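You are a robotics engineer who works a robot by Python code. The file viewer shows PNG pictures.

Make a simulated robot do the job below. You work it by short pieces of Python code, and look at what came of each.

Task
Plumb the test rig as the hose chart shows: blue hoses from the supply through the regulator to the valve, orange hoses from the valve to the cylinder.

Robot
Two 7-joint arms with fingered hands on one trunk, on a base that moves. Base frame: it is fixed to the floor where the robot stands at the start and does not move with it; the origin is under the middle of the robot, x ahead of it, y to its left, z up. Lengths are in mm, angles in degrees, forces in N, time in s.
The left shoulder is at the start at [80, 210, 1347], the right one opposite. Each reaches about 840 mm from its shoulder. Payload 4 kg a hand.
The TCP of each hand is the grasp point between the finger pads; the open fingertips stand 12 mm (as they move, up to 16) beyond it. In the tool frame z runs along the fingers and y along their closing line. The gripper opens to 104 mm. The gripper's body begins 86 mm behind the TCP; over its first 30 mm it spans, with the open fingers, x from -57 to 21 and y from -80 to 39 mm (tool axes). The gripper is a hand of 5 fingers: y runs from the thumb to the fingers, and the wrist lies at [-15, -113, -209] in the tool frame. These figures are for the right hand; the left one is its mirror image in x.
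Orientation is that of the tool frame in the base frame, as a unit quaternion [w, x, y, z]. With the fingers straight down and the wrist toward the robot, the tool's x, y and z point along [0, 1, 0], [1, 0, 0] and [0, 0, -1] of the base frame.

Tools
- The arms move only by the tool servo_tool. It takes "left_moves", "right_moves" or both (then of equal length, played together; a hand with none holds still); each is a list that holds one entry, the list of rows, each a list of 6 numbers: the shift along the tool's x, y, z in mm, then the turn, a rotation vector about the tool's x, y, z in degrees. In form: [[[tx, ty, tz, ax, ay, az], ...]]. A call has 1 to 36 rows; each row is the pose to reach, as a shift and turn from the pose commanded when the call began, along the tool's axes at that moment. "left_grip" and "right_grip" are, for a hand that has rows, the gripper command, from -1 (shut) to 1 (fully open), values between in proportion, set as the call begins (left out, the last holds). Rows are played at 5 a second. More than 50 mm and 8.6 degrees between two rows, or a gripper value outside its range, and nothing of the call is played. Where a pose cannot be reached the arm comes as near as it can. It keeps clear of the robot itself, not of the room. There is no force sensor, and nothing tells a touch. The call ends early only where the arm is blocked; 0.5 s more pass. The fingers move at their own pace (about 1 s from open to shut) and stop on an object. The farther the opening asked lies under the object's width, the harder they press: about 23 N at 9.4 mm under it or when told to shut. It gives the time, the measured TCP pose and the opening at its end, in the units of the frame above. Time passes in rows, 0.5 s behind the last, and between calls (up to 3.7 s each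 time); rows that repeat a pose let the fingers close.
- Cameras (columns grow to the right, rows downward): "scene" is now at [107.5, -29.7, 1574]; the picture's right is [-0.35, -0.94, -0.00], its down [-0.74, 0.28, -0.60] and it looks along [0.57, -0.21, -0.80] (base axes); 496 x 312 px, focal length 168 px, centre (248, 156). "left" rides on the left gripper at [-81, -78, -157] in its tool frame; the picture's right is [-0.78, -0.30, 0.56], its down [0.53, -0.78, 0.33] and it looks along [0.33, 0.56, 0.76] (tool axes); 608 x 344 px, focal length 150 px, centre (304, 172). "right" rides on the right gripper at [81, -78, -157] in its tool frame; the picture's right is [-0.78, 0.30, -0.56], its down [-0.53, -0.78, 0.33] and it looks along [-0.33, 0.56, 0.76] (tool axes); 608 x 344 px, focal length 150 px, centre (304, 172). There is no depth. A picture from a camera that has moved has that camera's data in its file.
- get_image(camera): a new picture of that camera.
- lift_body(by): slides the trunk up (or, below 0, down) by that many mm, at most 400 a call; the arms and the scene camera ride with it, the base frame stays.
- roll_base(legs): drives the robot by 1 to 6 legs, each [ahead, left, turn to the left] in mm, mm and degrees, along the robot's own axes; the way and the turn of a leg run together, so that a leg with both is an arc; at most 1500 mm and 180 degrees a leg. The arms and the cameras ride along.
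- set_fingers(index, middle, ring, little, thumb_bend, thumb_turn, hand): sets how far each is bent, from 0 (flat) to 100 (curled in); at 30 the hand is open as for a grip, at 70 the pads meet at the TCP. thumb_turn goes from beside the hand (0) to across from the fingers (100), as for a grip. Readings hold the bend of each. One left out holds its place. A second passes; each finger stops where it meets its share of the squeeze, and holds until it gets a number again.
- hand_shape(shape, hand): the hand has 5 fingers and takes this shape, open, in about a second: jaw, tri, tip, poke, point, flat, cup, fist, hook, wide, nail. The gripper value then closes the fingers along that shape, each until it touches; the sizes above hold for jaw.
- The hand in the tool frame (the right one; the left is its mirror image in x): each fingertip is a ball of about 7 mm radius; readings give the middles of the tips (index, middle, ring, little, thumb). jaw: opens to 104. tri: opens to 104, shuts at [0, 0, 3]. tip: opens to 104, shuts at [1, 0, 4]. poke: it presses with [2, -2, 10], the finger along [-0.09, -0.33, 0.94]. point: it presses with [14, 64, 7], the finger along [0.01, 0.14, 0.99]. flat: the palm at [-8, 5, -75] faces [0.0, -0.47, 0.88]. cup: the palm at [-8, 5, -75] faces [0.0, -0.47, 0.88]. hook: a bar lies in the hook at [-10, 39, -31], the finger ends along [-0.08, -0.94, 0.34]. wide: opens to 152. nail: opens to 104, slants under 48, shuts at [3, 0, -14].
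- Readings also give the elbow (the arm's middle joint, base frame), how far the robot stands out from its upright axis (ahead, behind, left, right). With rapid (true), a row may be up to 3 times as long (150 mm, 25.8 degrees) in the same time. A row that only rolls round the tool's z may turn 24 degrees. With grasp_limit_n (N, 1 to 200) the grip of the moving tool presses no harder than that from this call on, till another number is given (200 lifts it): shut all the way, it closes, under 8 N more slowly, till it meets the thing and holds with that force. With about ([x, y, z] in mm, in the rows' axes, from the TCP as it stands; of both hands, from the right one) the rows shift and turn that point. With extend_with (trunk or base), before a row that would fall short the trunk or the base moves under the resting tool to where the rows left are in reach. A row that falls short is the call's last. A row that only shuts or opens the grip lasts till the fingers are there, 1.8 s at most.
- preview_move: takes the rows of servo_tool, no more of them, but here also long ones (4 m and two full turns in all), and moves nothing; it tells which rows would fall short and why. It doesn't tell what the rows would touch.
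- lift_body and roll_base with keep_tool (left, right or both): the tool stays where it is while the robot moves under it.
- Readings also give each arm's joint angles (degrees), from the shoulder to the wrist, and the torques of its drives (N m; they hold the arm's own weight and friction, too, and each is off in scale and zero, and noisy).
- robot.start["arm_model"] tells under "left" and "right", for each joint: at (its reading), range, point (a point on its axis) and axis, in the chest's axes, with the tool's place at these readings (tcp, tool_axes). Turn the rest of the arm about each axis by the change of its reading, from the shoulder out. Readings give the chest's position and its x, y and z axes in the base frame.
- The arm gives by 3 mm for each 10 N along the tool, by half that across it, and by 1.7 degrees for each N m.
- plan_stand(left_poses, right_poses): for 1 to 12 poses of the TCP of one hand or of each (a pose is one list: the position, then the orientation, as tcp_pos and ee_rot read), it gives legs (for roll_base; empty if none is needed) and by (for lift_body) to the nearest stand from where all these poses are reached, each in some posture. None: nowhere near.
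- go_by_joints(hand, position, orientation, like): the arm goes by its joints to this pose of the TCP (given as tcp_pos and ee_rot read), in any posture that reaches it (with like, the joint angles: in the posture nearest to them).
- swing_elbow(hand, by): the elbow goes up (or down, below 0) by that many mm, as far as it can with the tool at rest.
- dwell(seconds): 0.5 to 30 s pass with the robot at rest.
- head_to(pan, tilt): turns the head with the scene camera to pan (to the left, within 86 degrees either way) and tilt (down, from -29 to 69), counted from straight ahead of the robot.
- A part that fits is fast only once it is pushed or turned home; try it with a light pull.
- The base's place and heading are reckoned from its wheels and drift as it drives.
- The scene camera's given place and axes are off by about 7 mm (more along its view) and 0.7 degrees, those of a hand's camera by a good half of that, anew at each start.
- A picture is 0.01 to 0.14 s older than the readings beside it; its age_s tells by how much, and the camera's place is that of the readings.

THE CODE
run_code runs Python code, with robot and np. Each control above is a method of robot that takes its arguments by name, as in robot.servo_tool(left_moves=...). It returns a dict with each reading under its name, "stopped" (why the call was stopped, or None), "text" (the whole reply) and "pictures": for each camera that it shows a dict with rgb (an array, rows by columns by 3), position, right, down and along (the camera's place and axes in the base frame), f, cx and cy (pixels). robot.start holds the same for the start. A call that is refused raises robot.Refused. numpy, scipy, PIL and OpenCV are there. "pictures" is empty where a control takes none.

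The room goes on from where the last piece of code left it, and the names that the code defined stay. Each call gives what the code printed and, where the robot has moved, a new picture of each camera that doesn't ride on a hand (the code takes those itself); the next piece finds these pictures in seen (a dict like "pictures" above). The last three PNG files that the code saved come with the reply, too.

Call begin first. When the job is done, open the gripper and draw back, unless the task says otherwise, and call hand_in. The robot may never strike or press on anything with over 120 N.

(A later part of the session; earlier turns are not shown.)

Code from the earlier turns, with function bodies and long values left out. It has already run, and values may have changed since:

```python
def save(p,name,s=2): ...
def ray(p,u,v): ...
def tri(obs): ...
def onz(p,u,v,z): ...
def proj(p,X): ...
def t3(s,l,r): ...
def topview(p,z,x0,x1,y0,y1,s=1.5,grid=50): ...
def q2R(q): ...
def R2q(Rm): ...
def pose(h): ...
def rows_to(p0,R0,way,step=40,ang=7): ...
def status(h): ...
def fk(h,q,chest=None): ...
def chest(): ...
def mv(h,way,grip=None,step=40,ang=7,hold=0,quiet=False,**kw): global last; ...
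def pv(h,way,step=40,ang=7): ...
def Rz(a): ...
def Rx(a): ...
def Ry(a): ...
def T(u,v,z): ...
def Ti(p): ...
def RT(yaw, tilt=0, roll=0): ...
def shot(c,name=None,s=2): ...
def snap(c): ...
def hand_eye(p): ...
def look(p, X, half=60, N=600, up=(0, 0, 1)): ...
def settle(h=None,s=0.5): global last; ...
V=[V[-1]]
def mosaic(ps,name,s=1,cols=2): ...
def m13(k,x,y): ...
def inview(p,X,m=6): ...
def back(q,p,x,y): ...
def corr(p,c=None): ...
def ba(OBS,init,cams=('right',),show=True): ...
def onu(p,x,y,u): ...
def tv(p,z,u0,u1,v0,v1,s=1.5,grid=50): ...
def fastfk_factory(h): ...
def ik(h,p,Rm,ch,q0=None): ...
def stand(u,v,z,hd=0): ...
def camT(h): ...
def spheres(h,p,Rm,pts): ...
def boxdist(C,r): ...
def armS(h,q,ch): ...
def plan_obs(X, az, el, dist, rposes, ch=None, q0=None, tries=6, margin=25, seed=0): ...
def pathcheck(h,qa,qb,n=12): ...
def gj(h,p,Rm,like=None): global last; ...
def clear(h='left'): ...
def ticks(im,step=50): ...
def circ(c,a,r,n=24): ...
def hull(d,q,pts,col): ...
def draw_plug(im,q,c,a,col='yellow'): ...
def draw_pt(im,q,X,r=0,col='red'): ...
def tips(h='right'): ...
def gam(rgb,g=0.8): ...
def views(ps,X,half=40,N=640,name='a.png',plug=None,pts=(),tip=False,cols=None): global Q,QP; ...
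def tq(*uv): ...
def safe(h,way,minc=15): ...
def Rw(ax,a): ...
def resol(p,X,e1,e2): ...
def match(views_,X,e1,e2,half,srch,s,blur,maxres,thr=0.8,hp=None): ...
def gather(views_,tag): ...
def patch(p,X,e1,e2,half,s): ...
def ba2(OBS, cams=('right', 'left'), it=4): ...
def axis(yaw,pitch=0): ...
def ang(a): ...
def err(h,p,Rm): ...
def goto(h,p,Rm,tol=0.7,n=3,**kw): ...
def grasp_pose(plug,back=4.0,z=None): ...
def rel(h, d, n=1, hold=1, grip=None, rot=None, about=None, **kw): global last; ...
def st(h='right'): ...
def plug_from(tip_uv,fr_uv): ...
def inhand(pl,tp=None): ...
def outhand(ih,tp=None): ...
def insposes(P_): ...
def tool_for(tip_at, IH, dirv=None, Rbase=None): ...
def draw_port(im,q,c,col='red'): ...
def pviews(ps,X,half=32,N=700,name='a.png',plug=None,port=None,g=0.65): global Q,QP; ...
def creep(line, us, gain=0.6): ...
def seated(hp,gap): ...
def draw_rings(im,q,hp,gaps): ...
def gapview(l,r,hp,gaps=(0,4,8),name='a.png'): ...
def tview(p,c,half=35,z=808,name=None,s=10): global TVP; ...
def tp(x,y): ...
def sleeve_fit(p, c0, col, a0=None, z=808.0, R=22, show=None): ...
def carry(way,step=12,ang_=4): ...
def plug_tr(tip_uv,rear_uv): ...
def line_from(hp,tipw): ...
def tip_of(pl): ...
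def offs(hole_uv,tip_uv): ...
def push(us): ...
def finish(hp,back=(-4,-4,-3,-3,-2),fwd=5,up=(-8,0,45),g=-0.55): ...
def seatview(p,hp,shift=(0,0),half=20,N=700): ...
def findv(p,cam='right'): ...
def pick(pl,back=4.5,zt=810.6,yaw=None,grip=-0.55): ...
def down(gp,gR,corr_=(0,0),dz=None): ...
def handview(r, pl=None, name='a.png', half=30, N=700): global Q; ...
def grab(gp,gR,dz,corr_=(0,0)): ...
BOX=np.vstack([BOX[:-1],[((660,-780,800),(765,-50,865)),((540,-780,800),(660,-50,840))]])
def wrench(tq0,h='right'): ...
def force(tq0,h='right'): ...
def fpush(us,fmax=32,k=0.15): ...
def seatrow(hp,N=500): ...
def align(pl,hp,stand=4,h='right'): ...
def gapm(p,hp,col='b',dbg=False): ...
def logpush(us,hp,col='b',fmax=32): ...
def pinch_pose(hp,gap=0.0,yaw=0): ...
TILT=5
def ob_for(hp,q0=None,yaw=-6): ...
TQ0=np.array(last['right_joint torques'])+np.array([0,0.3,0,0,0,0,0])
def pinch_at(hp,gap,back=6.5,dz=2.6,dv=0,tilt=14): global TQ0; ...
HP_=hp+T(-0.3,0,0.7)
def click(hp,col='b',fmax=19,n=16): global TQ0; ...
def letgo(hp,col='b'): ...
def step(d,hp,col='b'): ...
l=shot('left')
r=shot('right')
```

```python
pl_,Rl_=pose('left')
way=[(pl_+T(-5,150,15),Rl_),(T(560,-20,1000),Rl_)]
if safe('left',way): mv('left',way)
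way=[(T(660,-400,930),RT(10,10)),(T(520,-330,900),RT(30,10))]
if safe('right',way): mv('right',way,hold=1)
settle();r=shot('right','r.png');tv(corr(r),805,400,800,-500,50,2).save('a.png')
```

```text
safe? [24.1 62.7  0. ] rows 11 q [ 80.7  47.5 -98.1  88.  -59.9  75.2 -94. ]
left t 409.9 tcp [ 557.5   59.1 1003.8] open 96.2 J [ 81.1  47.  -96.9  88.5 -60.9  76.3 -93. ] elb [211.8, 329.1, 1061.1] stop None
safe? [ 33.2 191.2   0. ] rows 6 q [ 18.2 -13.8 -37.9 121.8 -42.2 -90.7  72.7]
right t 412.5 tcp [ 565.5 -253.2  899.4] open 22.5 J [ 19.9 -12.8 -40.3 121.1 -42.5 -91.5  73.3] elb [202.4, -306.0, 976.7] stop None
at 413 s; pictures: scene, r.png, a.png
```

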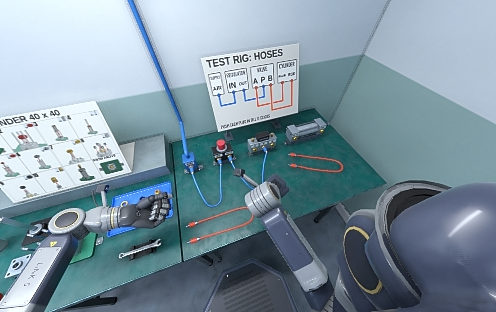

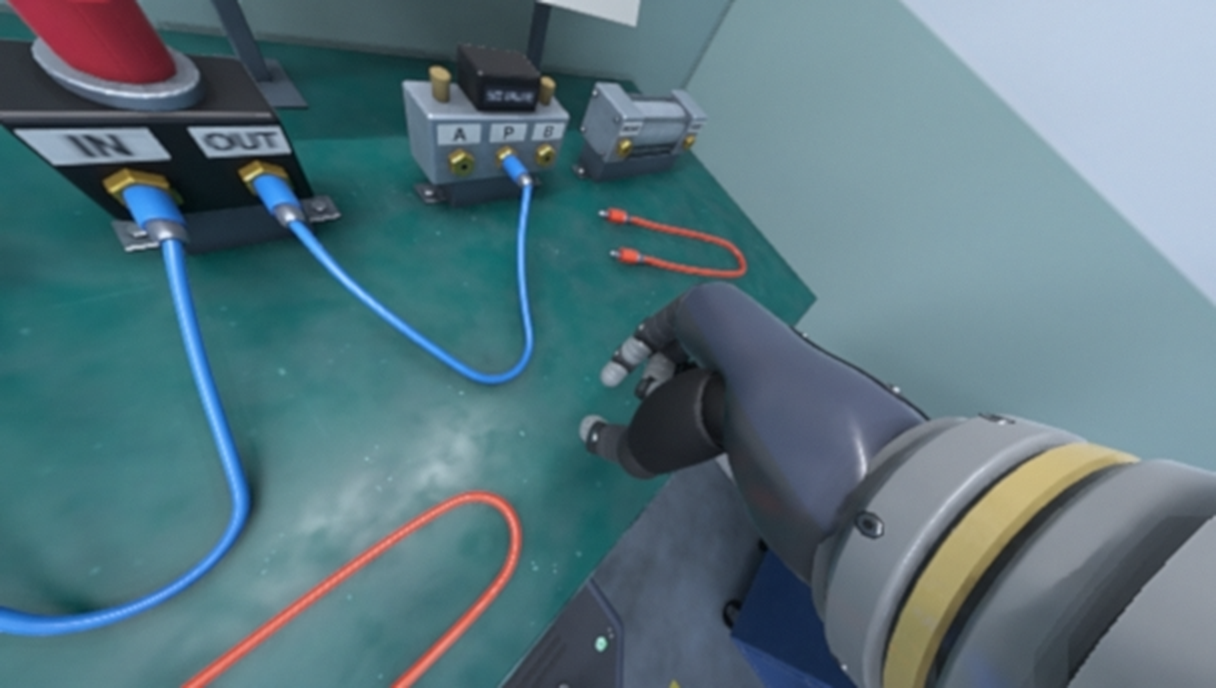

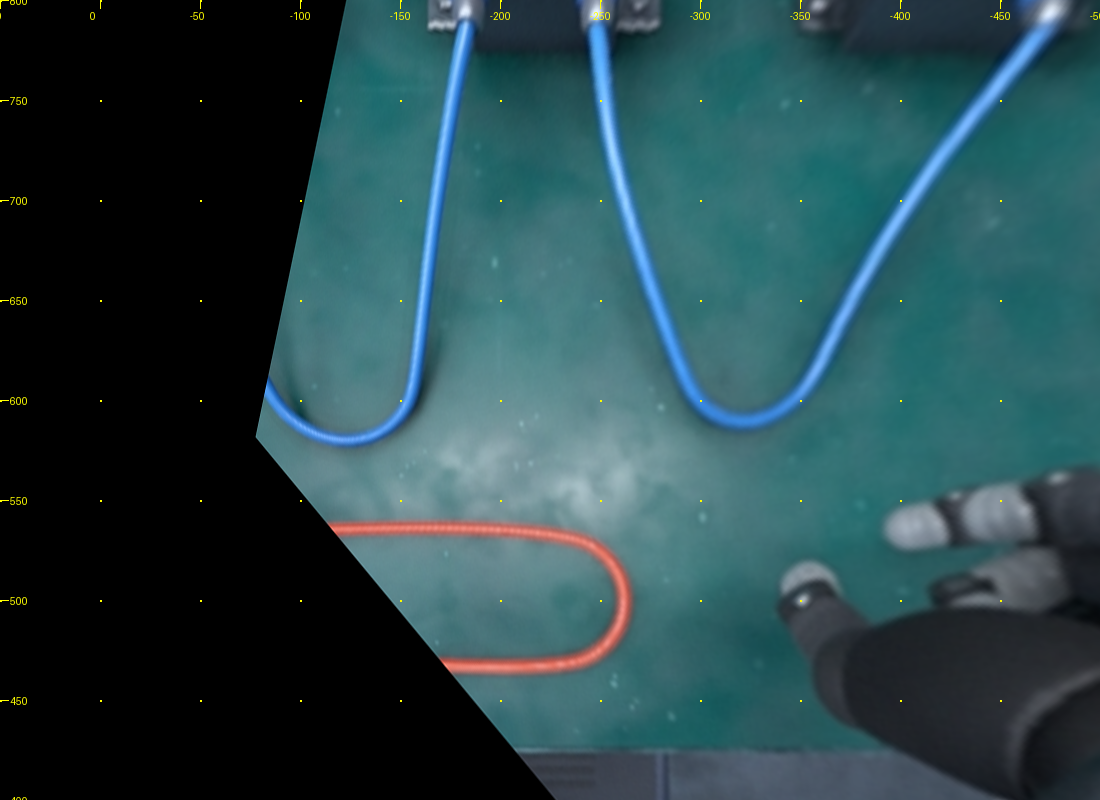

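```python
R_=RT(0,10)
pv('right',[(T(500,-261,850),R_),(T(500,-261,811),R_),(T(490,-620,813),R_)])
mv('right',[(T(500,-261,840),R_)],step=25,grip=-0.55,quiet=True)
goto('right',T(500,-261,818),R_,tol=1.2,n=2,step=8)
rel('right',(0,0,-7),n=2);st()
rel('right',(0,0,0),hold=5,grip=-1,grasp_limit_n=5);st()
rel('right',(0,-15,3),n=2);st()
r=shot('right');handview(r,half=45)
```

```text
every row is in reach
right fingertips at the last pose, as now bent (base frame): [[572.0, -565.0, 809.0], [553.0, -545.0, 858.0], [534.0, -545.0, 862.0], [521.0, -546.0, 867.0], [567.0, -528.0, 810.0]]
right at [ 501.5 -262.9  819.5] err [ 1.5 -1.9  1.5] [ 0.2 -0.1  0.1] it 2 open 22.5
right t 418.9 [ 499.7 -260.9  811. ] x-axis (0.0, 10.1) open 22.7 tips [[-0.2, 18.6, 4.7], [-8.2, -3.5, -47.8], [0.6, -19.4, 2.8]] tq [0.64, -2.97, -0.96, 4.12, -0.49, -0.16, -0.09]
right t 420.6 [ 499.4 -260.   815. ] x-axis (0.0, 10.1) open 0.0 tips [[2.1, 4.7, 4.8], [-8.9, -4.3, -48.6], [-0.3, -5.9, 4.4]] tq [0.03, -2.55, -0.47, 3.68, -0.31, 0.18, -0.06]
right t 421.9 [ 500.1 -276.4  814. ] x-axis (0.2, 10.1) open 0.0 tips [[2.7, -0.4, 3.1], [-7.5, -3.0, -56.8], [-0.3, -7.0, 3.9]] tq [0.46, -1.74, -0.91, 4.46, -0.95, -0.22, 0.03]
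at 422 s; pictures: scene, a.png
```

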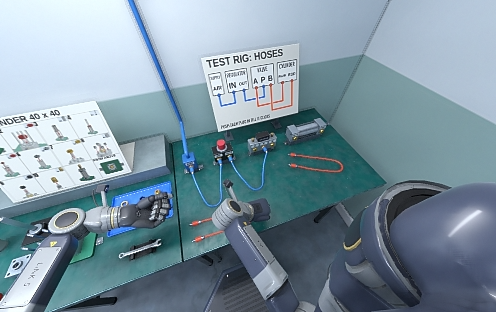

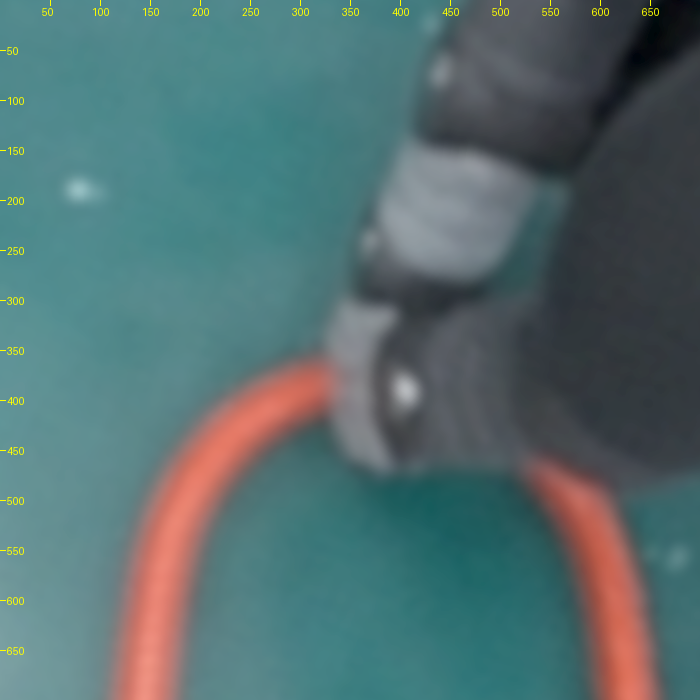

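```python
rel('right',(0,0,12),n=2,grip=-0.55,grasp_limit_n=200);rel('right',(0,-25,15),n=2);settle()
r=shot('right');tv(corr(r),804.5,430,570,-340,-200,5,10).save('a.png');st()
```

```text
right t 424.2 [ 500.1 -299.9  842.8] x-axis (0.0, 10.0) open 22.7 tips [[0.2, 17.7, 3.7], [-8.2, -4.0, -47.2], [0.0, -19.0, 3.6]] tq [0.06, -2.07, -1.04, 4.52, -0.81, 0.06, 0.03]
at 424 s; pictures: scene, a.png
```

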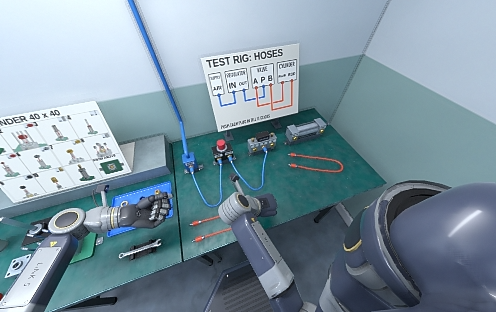

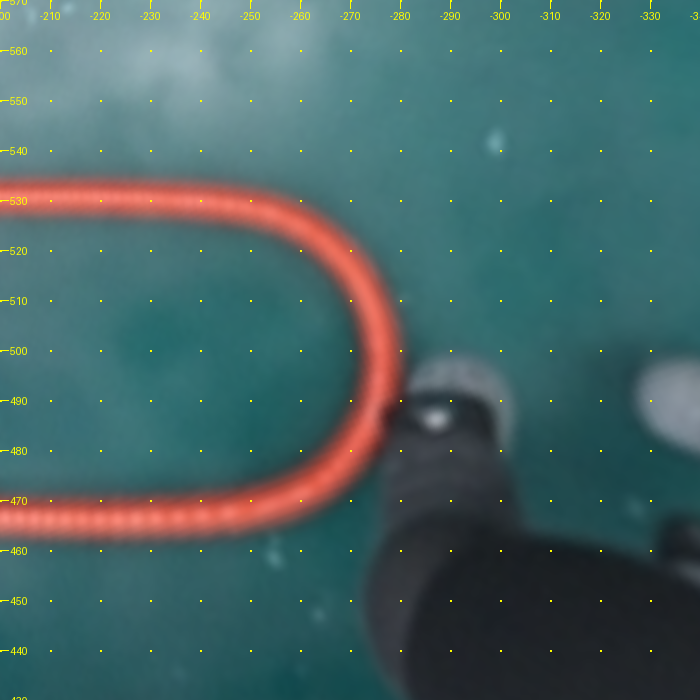

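```python
mv('right',[(T(498,-277,830),R_)],step=15,quiet=True)
goto('right',T(498,-277,813.2),R_,tol=0.8,n=3,step=6)
rel('right',(-2,-50,0),n=4);st();r=shot('right');ims=[handview(r,half=60,N=500)]
rel('right',(-3,-60,0),n=4);st();r=shot('right');ims.append(handview(r,half=60,N=500))
mosaic(ims,'a.png')
```

```text
right at [ 498.1 -277.1  812.2] err [ 0.1 -0.1 -1. ] [ 0.1 -0.4 -0.4] it 3 open 25.0
right t 430.6 [ 496.3 -328.5  813. ] x-axis (-0.3, 10.3) open 23.6 tips [[-0.5, 18.9, 4.7], [-8.2, -4.0, -47.2], [-0.2, -20.3, 2.4]] tq [-0.11, -1.35, -0.59, 5.05, -0.94, -0.08, 0.01]
right t 431.7 [ 493.2 -387.4  813.1] x-axis (-0.3, 10.3) open 23.7 tips [[-0.5, 18.9, 4.7], [-8.2, -4.0, -47.2], [0.6, -20.8, 3.2]] tq [0.73, 0.03, -0.64, 5.17, -1.01, 0.1, 0.06]
at 432 s; pictures: scene, a.png
```

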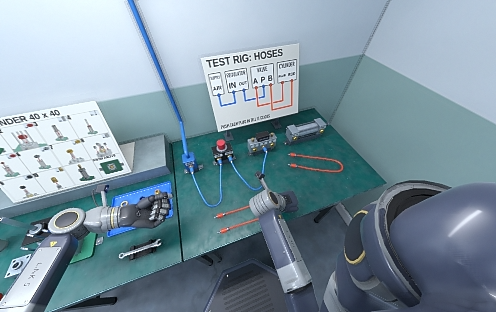

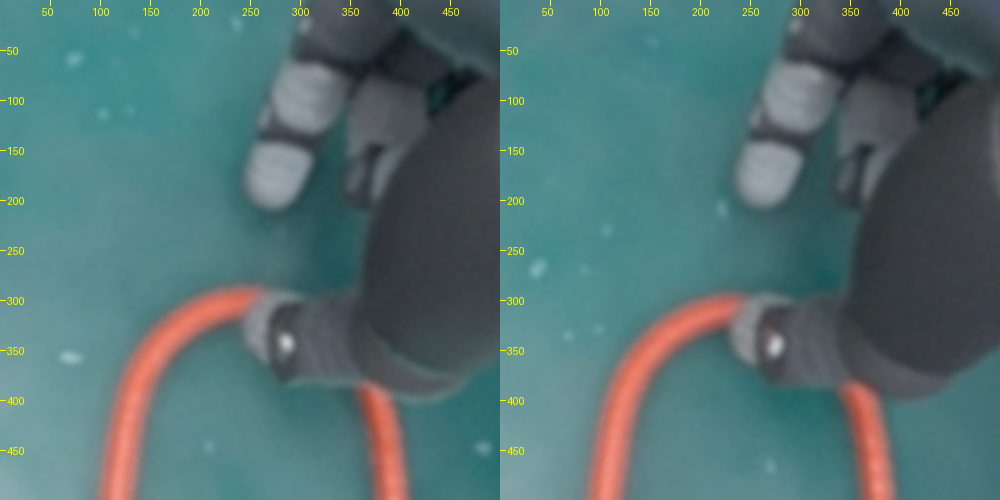

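```python
for i in range(4):
    p=Ti(pose('right')[0]);rel('right',(0,-60,0.5*(812.8-p[2])),n=3,hold=0);print(Ti(pose('right')[0]))
rel('right',(0,4,0));rel('right',(0,0,50),n=3)
mv('right',[(T(600,-600,900),RT(55,8))],hold=1)
last=robot.hand_shape(shape='tri',hand='right');rel('right',(0,0,0),hold=2,grip=-0.55);settle()
r=shot('right','r.png');S=shot('scene');tv(S,806,400,850,-900,-200,1.8).save('a.png')
```

```text
[ 492.8 -448.8  813.7]
[ 491.8 -507.7  813.9]
[ 492.1 -568.8  813.9]
[ 494.3 -624.8  814.6]
right t 441.1 tcp [ 679.1 -512.8  898.3] open 23.7 J [ 58.4  16.1 -18.2  96.9  14.3 -75.5  -0.6] elb [325.2, -362.1, 973.3] stop None
at 445 s; pictures: scene, r.png, a.png
```

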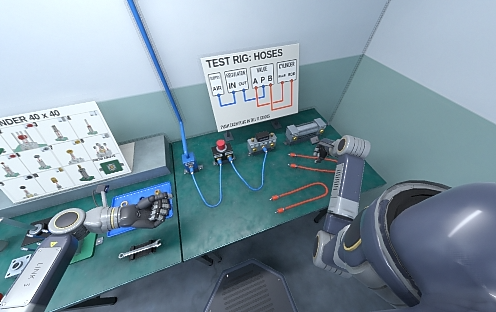

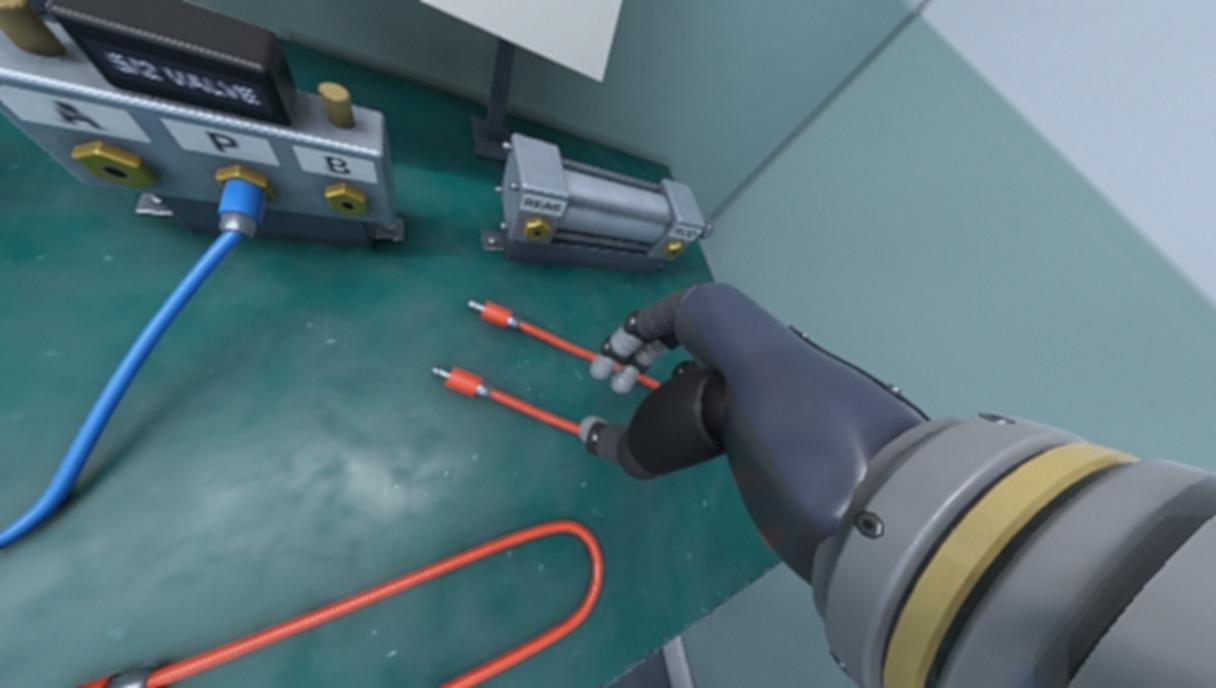

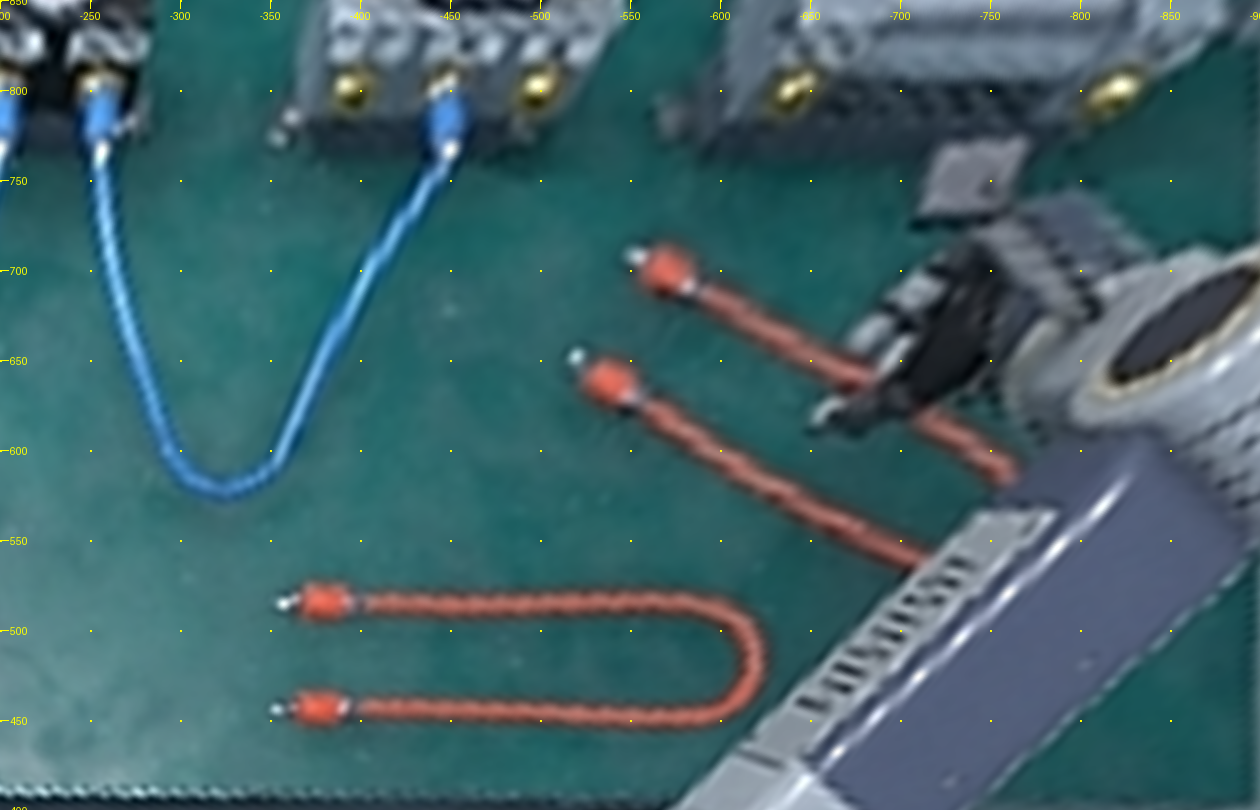

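```python
PP={'A':T(764,-374.6,861),'P':T(764,-420.9,861),'B':T(764,-467.2,861),'REAR':T(764,-596,861),'ROD':T(764,-755.7,861)}
for st_ in [(180,-340,1267),(185,-390,1267)]:
    ch=stand(*st_);print(st_)
    for k in('B','ROD','REAR','A'):
        q,e,el=ik('right',PP[k]-T(14,0,-4),RT(-6,5),ch);print('  ',k,q,round(e,1))
        plan_obs(PP[k]-T(20,0,0),57,30,200,[(PP[k]-T(14,0,-4),RT(-6,5)),(PP[k]-T(50,0,-4),RT(-6,10))],ch=ch,q0=np.array([20,42,-90,70,-65,30,-80.]),tries=1,margin=20)
```

```text
(180, -340, 1267)
   B [ -22.7   48.4   -0.2   41.3  -34.9 -103.1  116.4] 0.0
cost 0.9 q [  32.3   42.7 -103.9   80.3  -70.    23.6  -73.6] tcp [ 586.3 -491.   914.2] cam [ 650.6 -311.5  953.5] D 204 uv [407.2  78.9] clear 20.0 30.0 174.0 ztool [  9.9 -97.1  21.9]
   ROD [  8.1  41.2   5.7  53.3 -40.  -85.6  85. ] 0.0
cost 48.8 q [-14.4  50.1 -84.4  53.7 -64.8  31.2 -71.4] tcp [ 520.2 -663.6  899.5] cam [ 637.2 -518.1  954.5] D 277 uv [495.2  74.3] clear 16.0 27.0 149.0 ztool [-20.4 -97.2  11.3]
   REAR [ -9.8  40.4   3.   54.5 -39.3 -98.1 100.7] 0.0
cost 7.68 q [  2.   38.7 -79.5  60.4 -59.3  27.6 -90.5] tcp [ 586.1 -598.6  917.4] cam [ 667.  -423.5  943.2] D 206 uv [398.6  76.1] clear 19.0 28.0 140.0 ztool [ -0.9 -95.1  31. ]
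   A [-30.7  61.9  -6.   17.3 -25.9 -99.5 130.5] 0.0
cost 0.5 q [  50.3   47.4 -111.1   88.   -61.8   32.1  -69.9] tcp [ 589.4 -410.8  931.6] cam [ 647.6 -226.2  952.6] D 199 uv [430.5  79.9] clear 40.0 30.0 192.0 ztool [ 20.8 -95.3  21.9]
(185, -390, 1267)
   B [ -27.5   53.    -1.6   33.4  -32.  -103.4  123.1] 0.0
cost 0.55 q [  43.4   43.  -108.3   85.8  -71.5   27.6  -68.6] tcp [ 587.8 -500.4  919.1] cam [ 647.9 -318.1  952. ] D 199 uv [419.4  79.9] clear 26.0 30.0 175.0 ztool [ 16.  -96.4  21.1]
   ROD [  2.   38.7   5.6  57.3 -40.4 -90.3  88.8] 0.0
cost 16.38 q [ -27.2   46.5  -62.1   33.6  -42.4   34.1 -106.3] tcp [ 586.2 -745.5  918.9] cam [ 681.7 -576.8  937.3] D 204 uv [399.3  73.8] clear 18.0 27.0 107.0 ztool [ -8.5 -93.4  34.7]
   REAR [ -15.4   41.4    2.1   52.8  -38.3 -101.4  106.1] 0.0
cost 4.6 q [ 16.2  38.7 -90.5  70.4 -66.5  26.  -82.6] tcp [ 585.7 -603.5  916.2] cam [ 662.  -427.6  949.4] D 207 uv [399.   77.1] clear 19.0 29.0 157.0 ztool [  1.5 -96.2  27.1]
   A [-35.6  68.8 -10.8   5.  -18.9 -95.1 136.9] 7.7
cost 89.11 q [  24.1   69.  -139.    65.3  -35.1  107.  -120. ] tcp [ 380.2 -247.4  942.1] cam [ 561.2 -295.5  888.8] D 201 uv [522.   77.1] clear 18.0 28.0 91.0 ztool [-82.9 -31.8  46. ]
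at 445 s; pictures: none, as the robot has not moved
```

```python
mv('right',[(T(580,-400,940),RT(55,8))])
last=robot.roll_base(legs=[[20,-235,0]])
print(last['robot x, y, heading'],Ti(chest()[0]),last['stopped']);print(Ti(pose('left')[0]),Ti(pose('right')[0]))
mv('right',[(T(615,-575,880),RT(58,6))],hold=1);settle()
r=shot('right','r.png');tv(corr(r),808,480,830,-800,-400,2.2).save('a.png')
```

```text
right t 446.7 tcp [ 625.9 -316.2  941.9] open 22.2 J [ 38.7  -0.7 -32.  123.4 -11.  -86.4  27.6] elb [262.4, -307.9, 968.7] stop None
[232.4, -344.5, 8.3] [ 183.5 -367.1 1267.1] None
[ 580.9 -248.2 1003.9] [ 599.1 -629.1  942.6]
right t 449.8 tcp [ 690.2 -484.7  879.7] open 22.2 J [ 32.2  -5.  -37.5 113.  -20.6 -75.7  38. ] elb [301.3, -531.8, 969.3] stop None
at 450 s; pictures: scene, r.png, a.png
```

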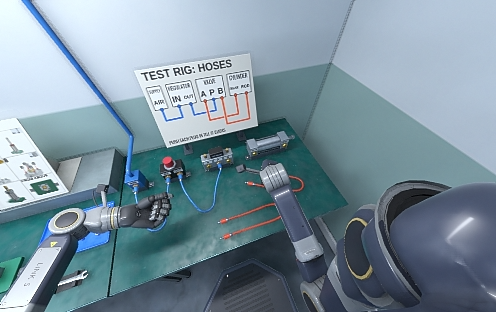

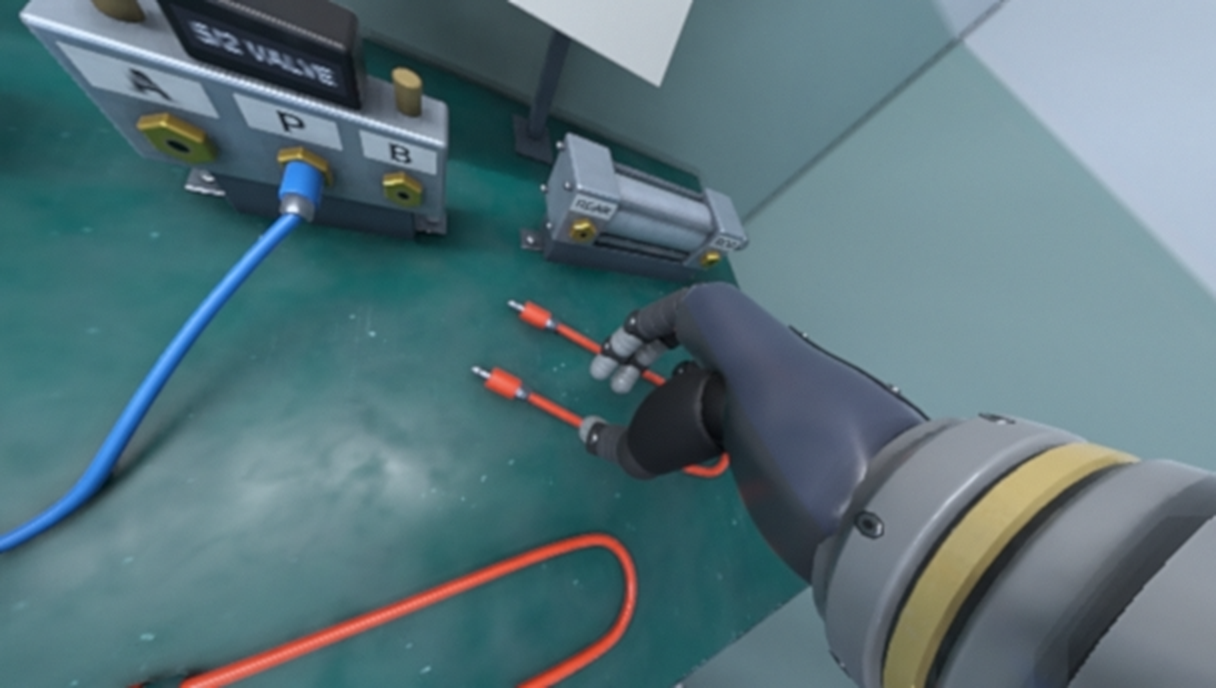

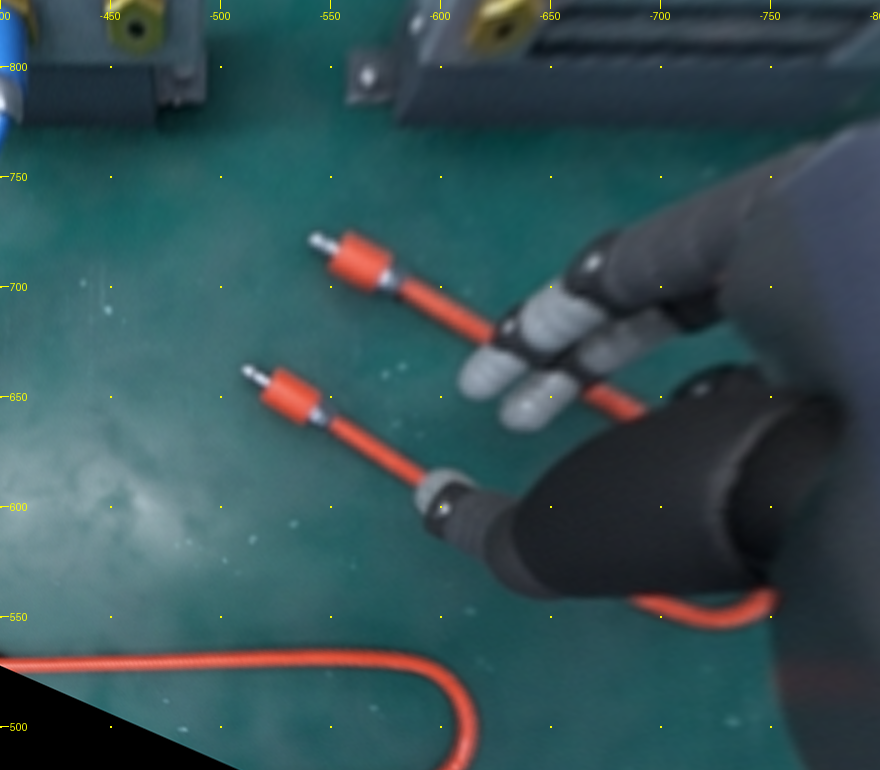

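```python
for k,uv in dict(A=(178,146),B=(403,194),REAR=(583,232),ROD=(710,261)).items(): print(k,onu(corr(r),uv[0]/2,uv[1]/2,764),Ti(onz(corr(r),uv[0]/2,uv[1]/2,861)))
pl_b=sleeve_fit(r,T(650,-531,808),'o',58)
gp,gR=pick(pl_b,back=3.5);r=shot('right');handview(r,pl_b);print(inhand(pl_b)[0],inhand(pl_b)[1]*100)
```

```text
A [ 764.  -375.3  861.7] [ 764.7 -374.8  861. ]
B [ 764.  -466.9  862.6] [ 765.5 -466.7  861. ]
REAR [ 764.  -594.5  864.2] [ 767.2 -596.5  861. ]
ROD [ 764.  -753.8  862.9] [ 765.9 -756.7  861. ]
plug [ 649.6 -532.   808. ] yaw 58.0
   (array([ 0.2,  0.2, 10.1]), array([-0.1,  0.2, -0. ])) [ 0.   3.9  0.1  5.8 -0.5  0.6  0. ]
   (array([0.8, 0.9, 7.4]), array([-0.1,  0.2, -0. ])) [ 0.5  3.5  0.3  5.7 -0.6  0.7 -0. ]
[ 1.5 -0.2 10.2] [99.6  0.   8.5]
at 454 s; pictures: scene, a.png
```

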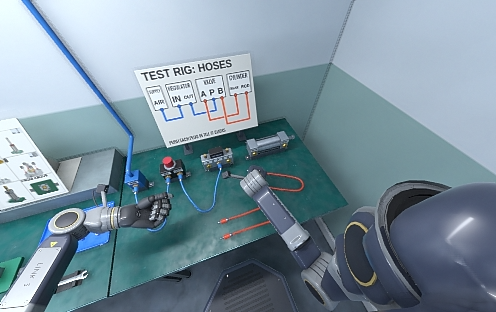

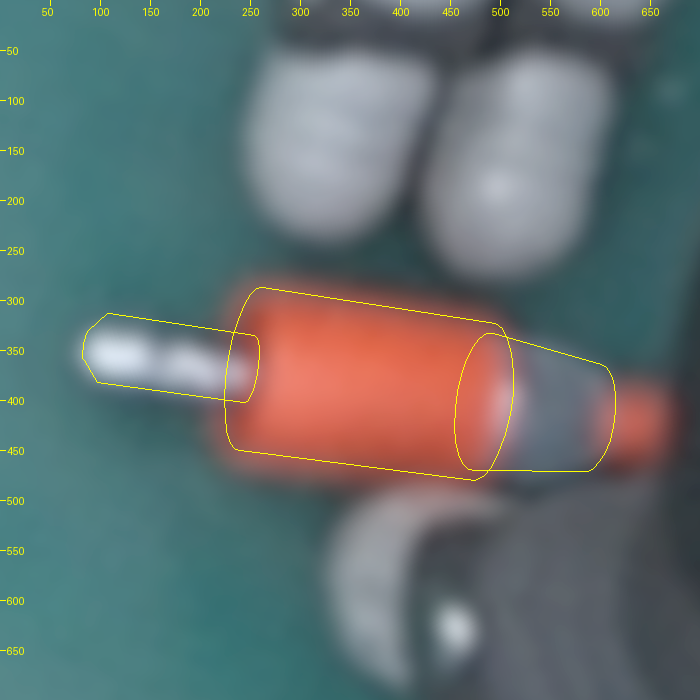

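```python
r=grab(gp,gR,9.0,(-0.5,-0.8))
```

```text
[-0.9  0.6  2.4] [-0.   3.4  0.1  5.9 -0.6  0.7  0. ]
   [-0.3  0.6  2. ] [-0.   2.4  0.2  3.3 -0.  -0.1 -0.1]
right t 456.5 [ 647.8 -534.3  812.5] x-axis (58.0, 5.0) open 8.9 tips [[7.4, 10.3, 4.0], [-9.6, 12.5, 2.3], [-1.2, -12.1, 1.6]] tq [0.24, 1.87, 0.25, 3.57, -0.14, -0.02, -0.1]
right t 457.6 [ 647.3 -535.5  822.7] x-axis (57.9, 4.9) open 7.6 tips [[9.4, 10.2, 4.0], [-9.6, 12.5, 2.3], [-1.2, -12.2, 3.3]] tq [0.04, 4.23, 0.08, 5.72, -0.53, 0.6, 0.04]
right t 459.6 [ 647.4 -535.5  822.6] x-axis (57.9, 5.0) open 8.1 tips [[8.0, 11.4, 4.4], [-9.6, 12.5, 2.3], [-1.2, -12.2, 3.3]] tq [0.07, 3.86, 0.08, 5.86, -0.56, 0.62, 0.02]
at 460 s; pictures: scene, a.png
```

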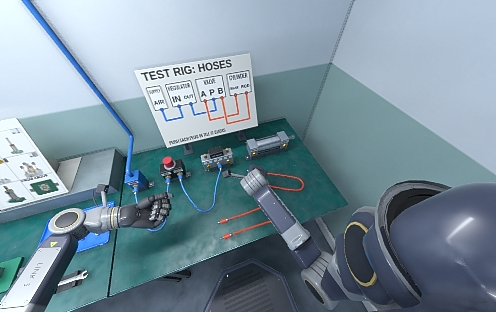

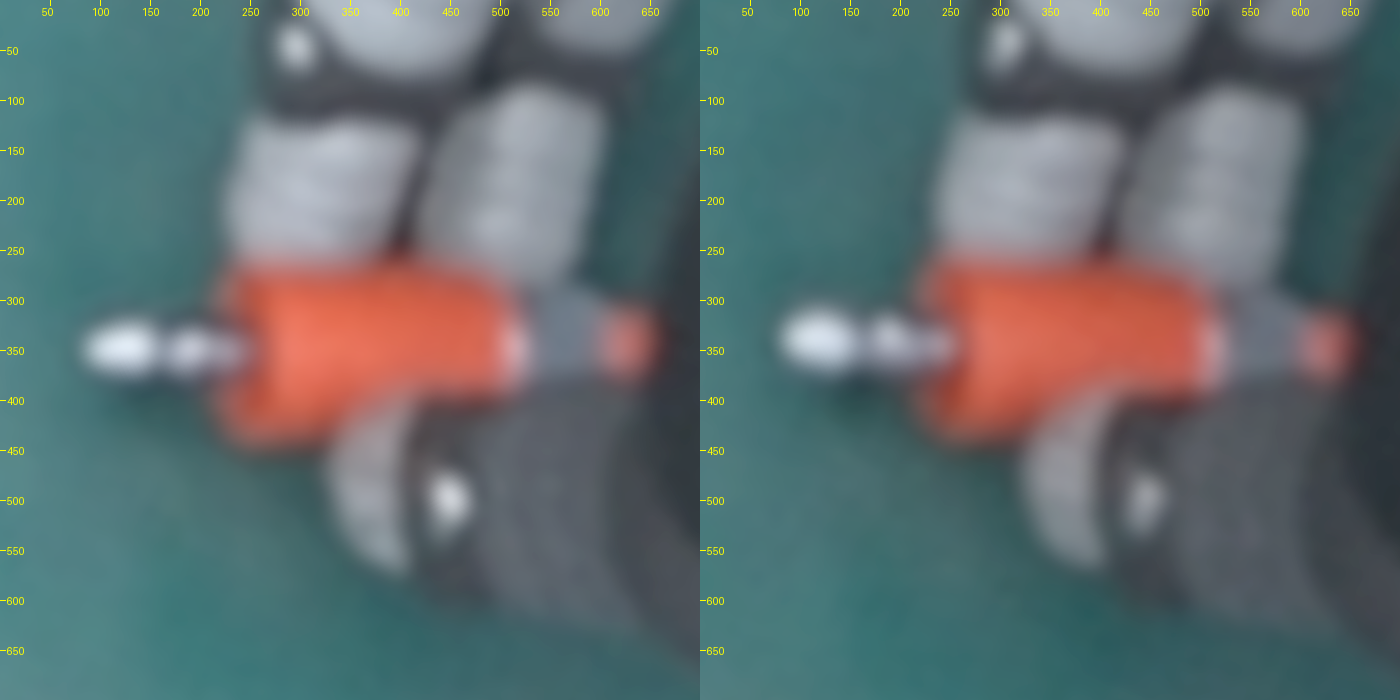

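```python
ok=carry([(T(660,-510,850),RT(38,TILT)),(T(685,-480,863),RT(12,TILT)),(T(708,-467,865),RT(-7,TILT))],step=14,ang_=5)
r=shot('right','r.png');tv(corr(r),808,480,830,-800,-400,2.2).save('a.png')
```

```text
right t 461.0 [ 660.6 -509.8  851. ] x-axis (38.1, 5.0) open 8.1 tips [[8.0, 11.4, 4.4], [-9.6, 12.5, 2.3], [-1.2, -12.2, 3.3]] tq [-0.55, 5.98, 0.76, 4.87, -0.69, 0.17, -0.01]
right t 462.7 [ 683.7 -480.1  860.5] x-axis (12.0, 5.1) open 8.6 tips [[8.0, 11.4, 4.4], [-9.7, 12.4, 2.5], [-1.2, -12.2, 3.3]] tq [0.71, 8.75, 0.62, 4.62, -0.83, -0.17, -0.02]
right t 464.5 [ 708.4 -466.1  865.6] x-axis (-7.1, 5.0) open 8.6 tips [[8.0, 11.4, 4.4], [-10.3, 10.6, 3.4], [-0.3, -13.3, 3.1]] tq [0.31, 10.22, 0.48, 4.86, -0.67, -0.46, -0.02]
at 465 s; pictures: scene, r.png, a.png
```

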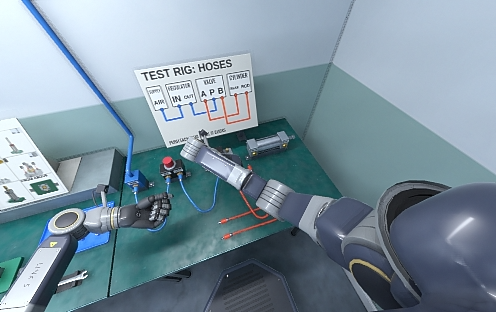

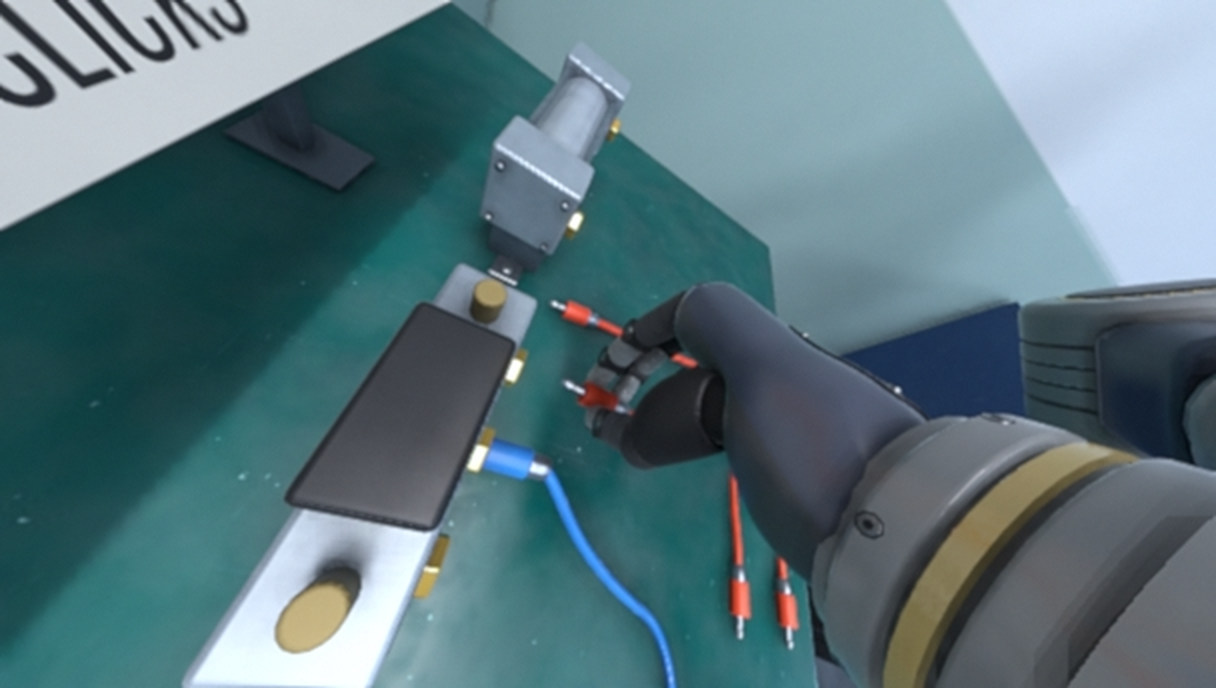

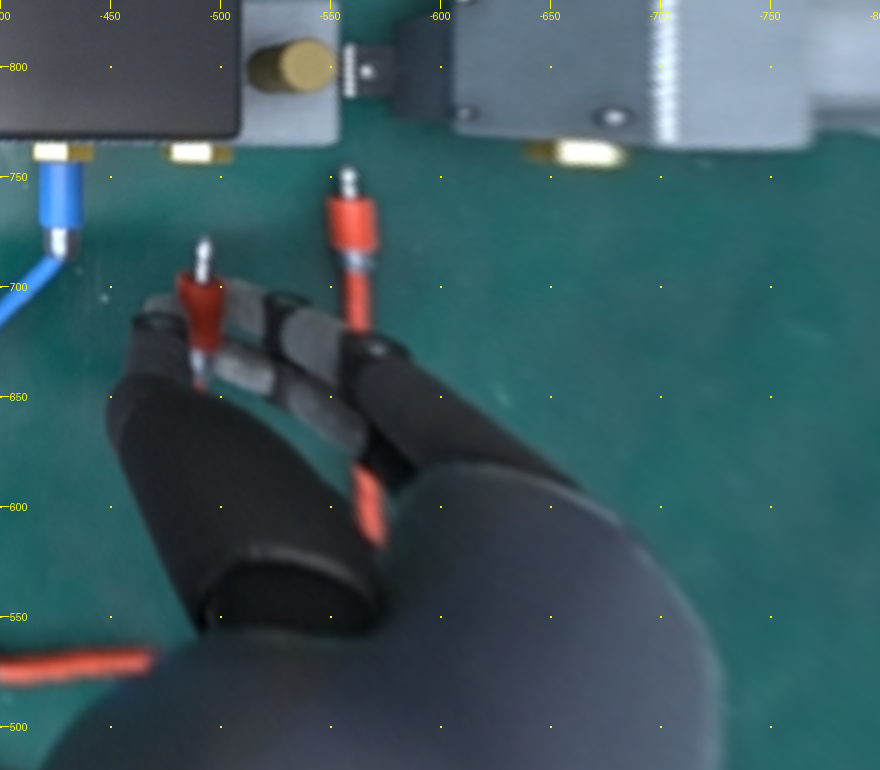

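```python
print(BOX); print({k:Ti(v) for k,v in PP.items()})
```

```text
[[[  400.  -900.   700.]
  [ 1030.  1500.   806.]]

 [[  760.   -90.   800.]
  [  815.   -40.   903.]]

 [[  760.  -262.   800.]
  [  830.  -172.   905.]]

 [[  780.  -235.   800.]
  [  820.  -195.   942.]]

 [[  760.  -490.   800.]
  [  815.  -345.   903.]]

 [[  770.  -480.   800.]
  [  810.  -355.   928.]]

 [[  760.  -790.   800.]
  [  820.  -570.   906.]]

 [[  783.   -75.   800.]
  [ 1030.   -53.   945.]]

 [[ 1000.   -80.   800.]
  [ 1030.   -50.  1500.]]

 [[  852.  -648.   940.]
  [  880.  -218.  1030.]]

 [[  870.  -648.  1030.]
  [  950.  -218.  1300.]]

 [[  860.  -600.   800.]
  [  950.  -270.   950.]]

 [[  810.    35.   800.]
  [ 1030.  1000.   872.]]

 [[  810.   170.   870.]
  [ 1030.   800.  1000.]]

 [[  870.   170.  1000.]
  [ 1030.   800.  1150.]]

 [[  590.    40.   800.]
  [  770.   290.   845.]]

 [[  480.    80.   800.]
  [  530.   240.   830.]]

 [[  520.   345.   800.]
  [  740.   700.   975.]]

 [[ 1010. -1200.     0.]
  [ 1100.  1500.  2000.]]

 [[  660.  -780.   800.]
  [  765.   -50.   865.]]

 [[  540.  -780.   800.]
  [  660.   -50.   840.]]]
{'A': array([ 764. , -374.6,  861. ]), 'P': array([ 764. , -420.9,  861. ]), 'B': array([ 764. , -467.2,  861. ]), 'REAR': array([ 764., -596.,  861.]), 'ROD': array([ 764. , -755.7,  861. ])}
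at 465 s; pictures: none, as the robot has not moved
```

```python
o=ob_for(PP['B'])
way=[(o[0]+T(0,100,8),o[1]),(o[0]+T(0,15,2),o[1])]
print(Ti(pose('left')[0]))
print(safe('left',way))
s=shot('scene');r=shot('right');l=shot('left')
mosaic([s,r,l],'a.png',2,2)
tv(corr(s),808,420,860,-820,-150,1.6).save('b.png')
```

```text
cost 0.72 q [ 42.5  31.  -96.9  83.8 -89.5  36.8 -66.3] tcp [ 587.1 -498.   913.4] cam [ 648.1 -317.2  951.9] D 200 uv [414.   79.7] clear 20.0 30.0 142.0 ztool [ 13.2 -97.   20.7]
[ 581.7 -250.2 1003.8]
safe? [22.  28.9  0. ] rows 8 q [ 46.6  31.9 -99.3  85.2 -87.8  37.9 -67.7]
True
at 465 s; pictures: b.png
```

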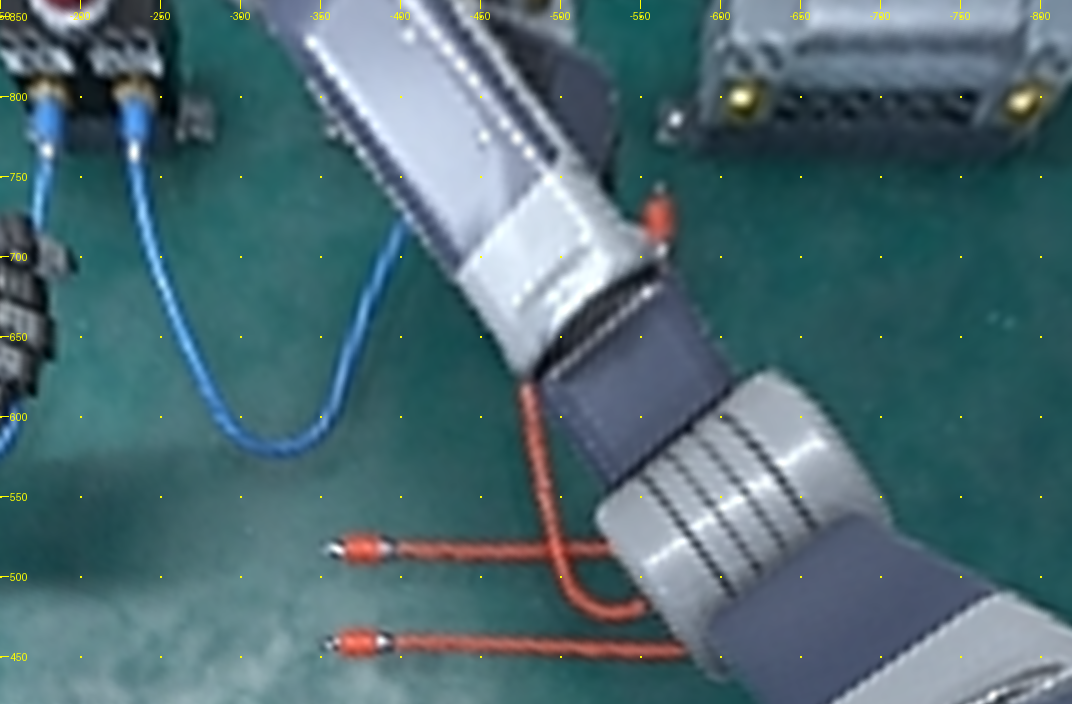

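```python
mv('left',way,step=30,quiet=True);settle();status('left');st()
l=shot('left');r=shot('right');P=PP['B']
pviews([l,r],P-T(36,0,0),48,port=P)
```

```text
left t 468.1 tcp [ 648.8 -394.8  912. ] open 96.2 J [  47.4   32.4 -100.4   85.3  -86.8   37.5  -68.4] elb [355.6, 23.1, 1017.2] stop None
right t 468.1 [ 708.4 -466.6  865.5] x-axis (-7.1, 5.0) open 7.8 tips [[10.2, 10.7, 4.8], [-9.1, 10.8, 3.4], [0.1, -12.3, 3.8]] tq [0.07, 10.6, 0.61, 4.66, -0.65, -0.41, 0.04]
at 468 s; pictures: scene, a.png
```

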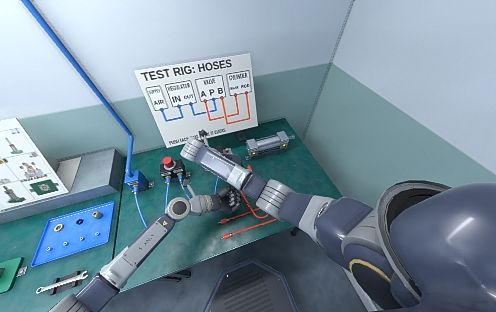

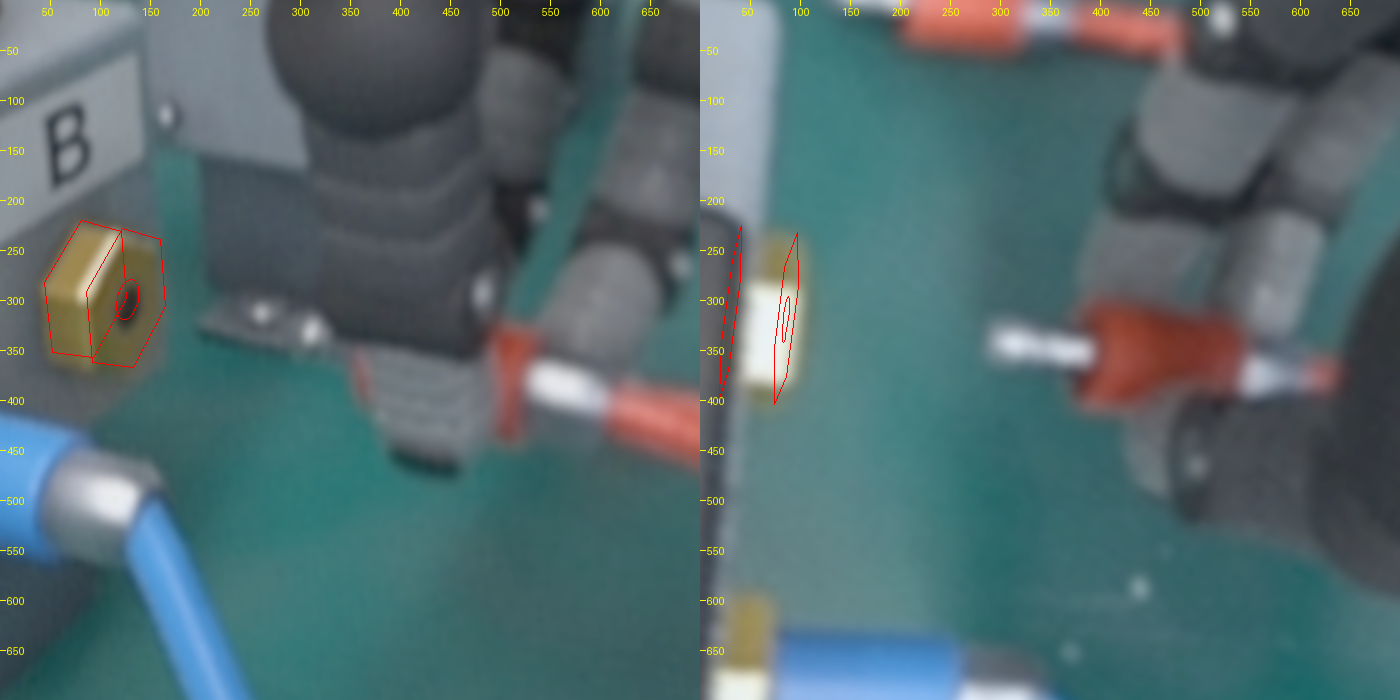

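```python
hp,e=tq((128,301),(86,322));print(Ti(hp),e)
pl=plug_tr([(287,338),(290,342)],[(608,402),(610,372)])
print(inhand(pl))
rel('right',(12,0,0),n=3);settle()
l=shot('left');r=shot('right')
pviews([l,r],P-T(30,0,0),40)
```

```text
[ 763.9 -466.9  860.9] [0.1, 0.1]
tip [ 737.  -466.8  861.3] [0.5, 0.5] rear [ 690.5 -466.7  863.3] [1.2, 1.2] len 46.6 ang (-0.2, -2.5)
(array([ 2.9, -0.3,  3.4]), array([ 1. , -0.1,  0.1]))
at 470 s; pictures: scene, a.png
```

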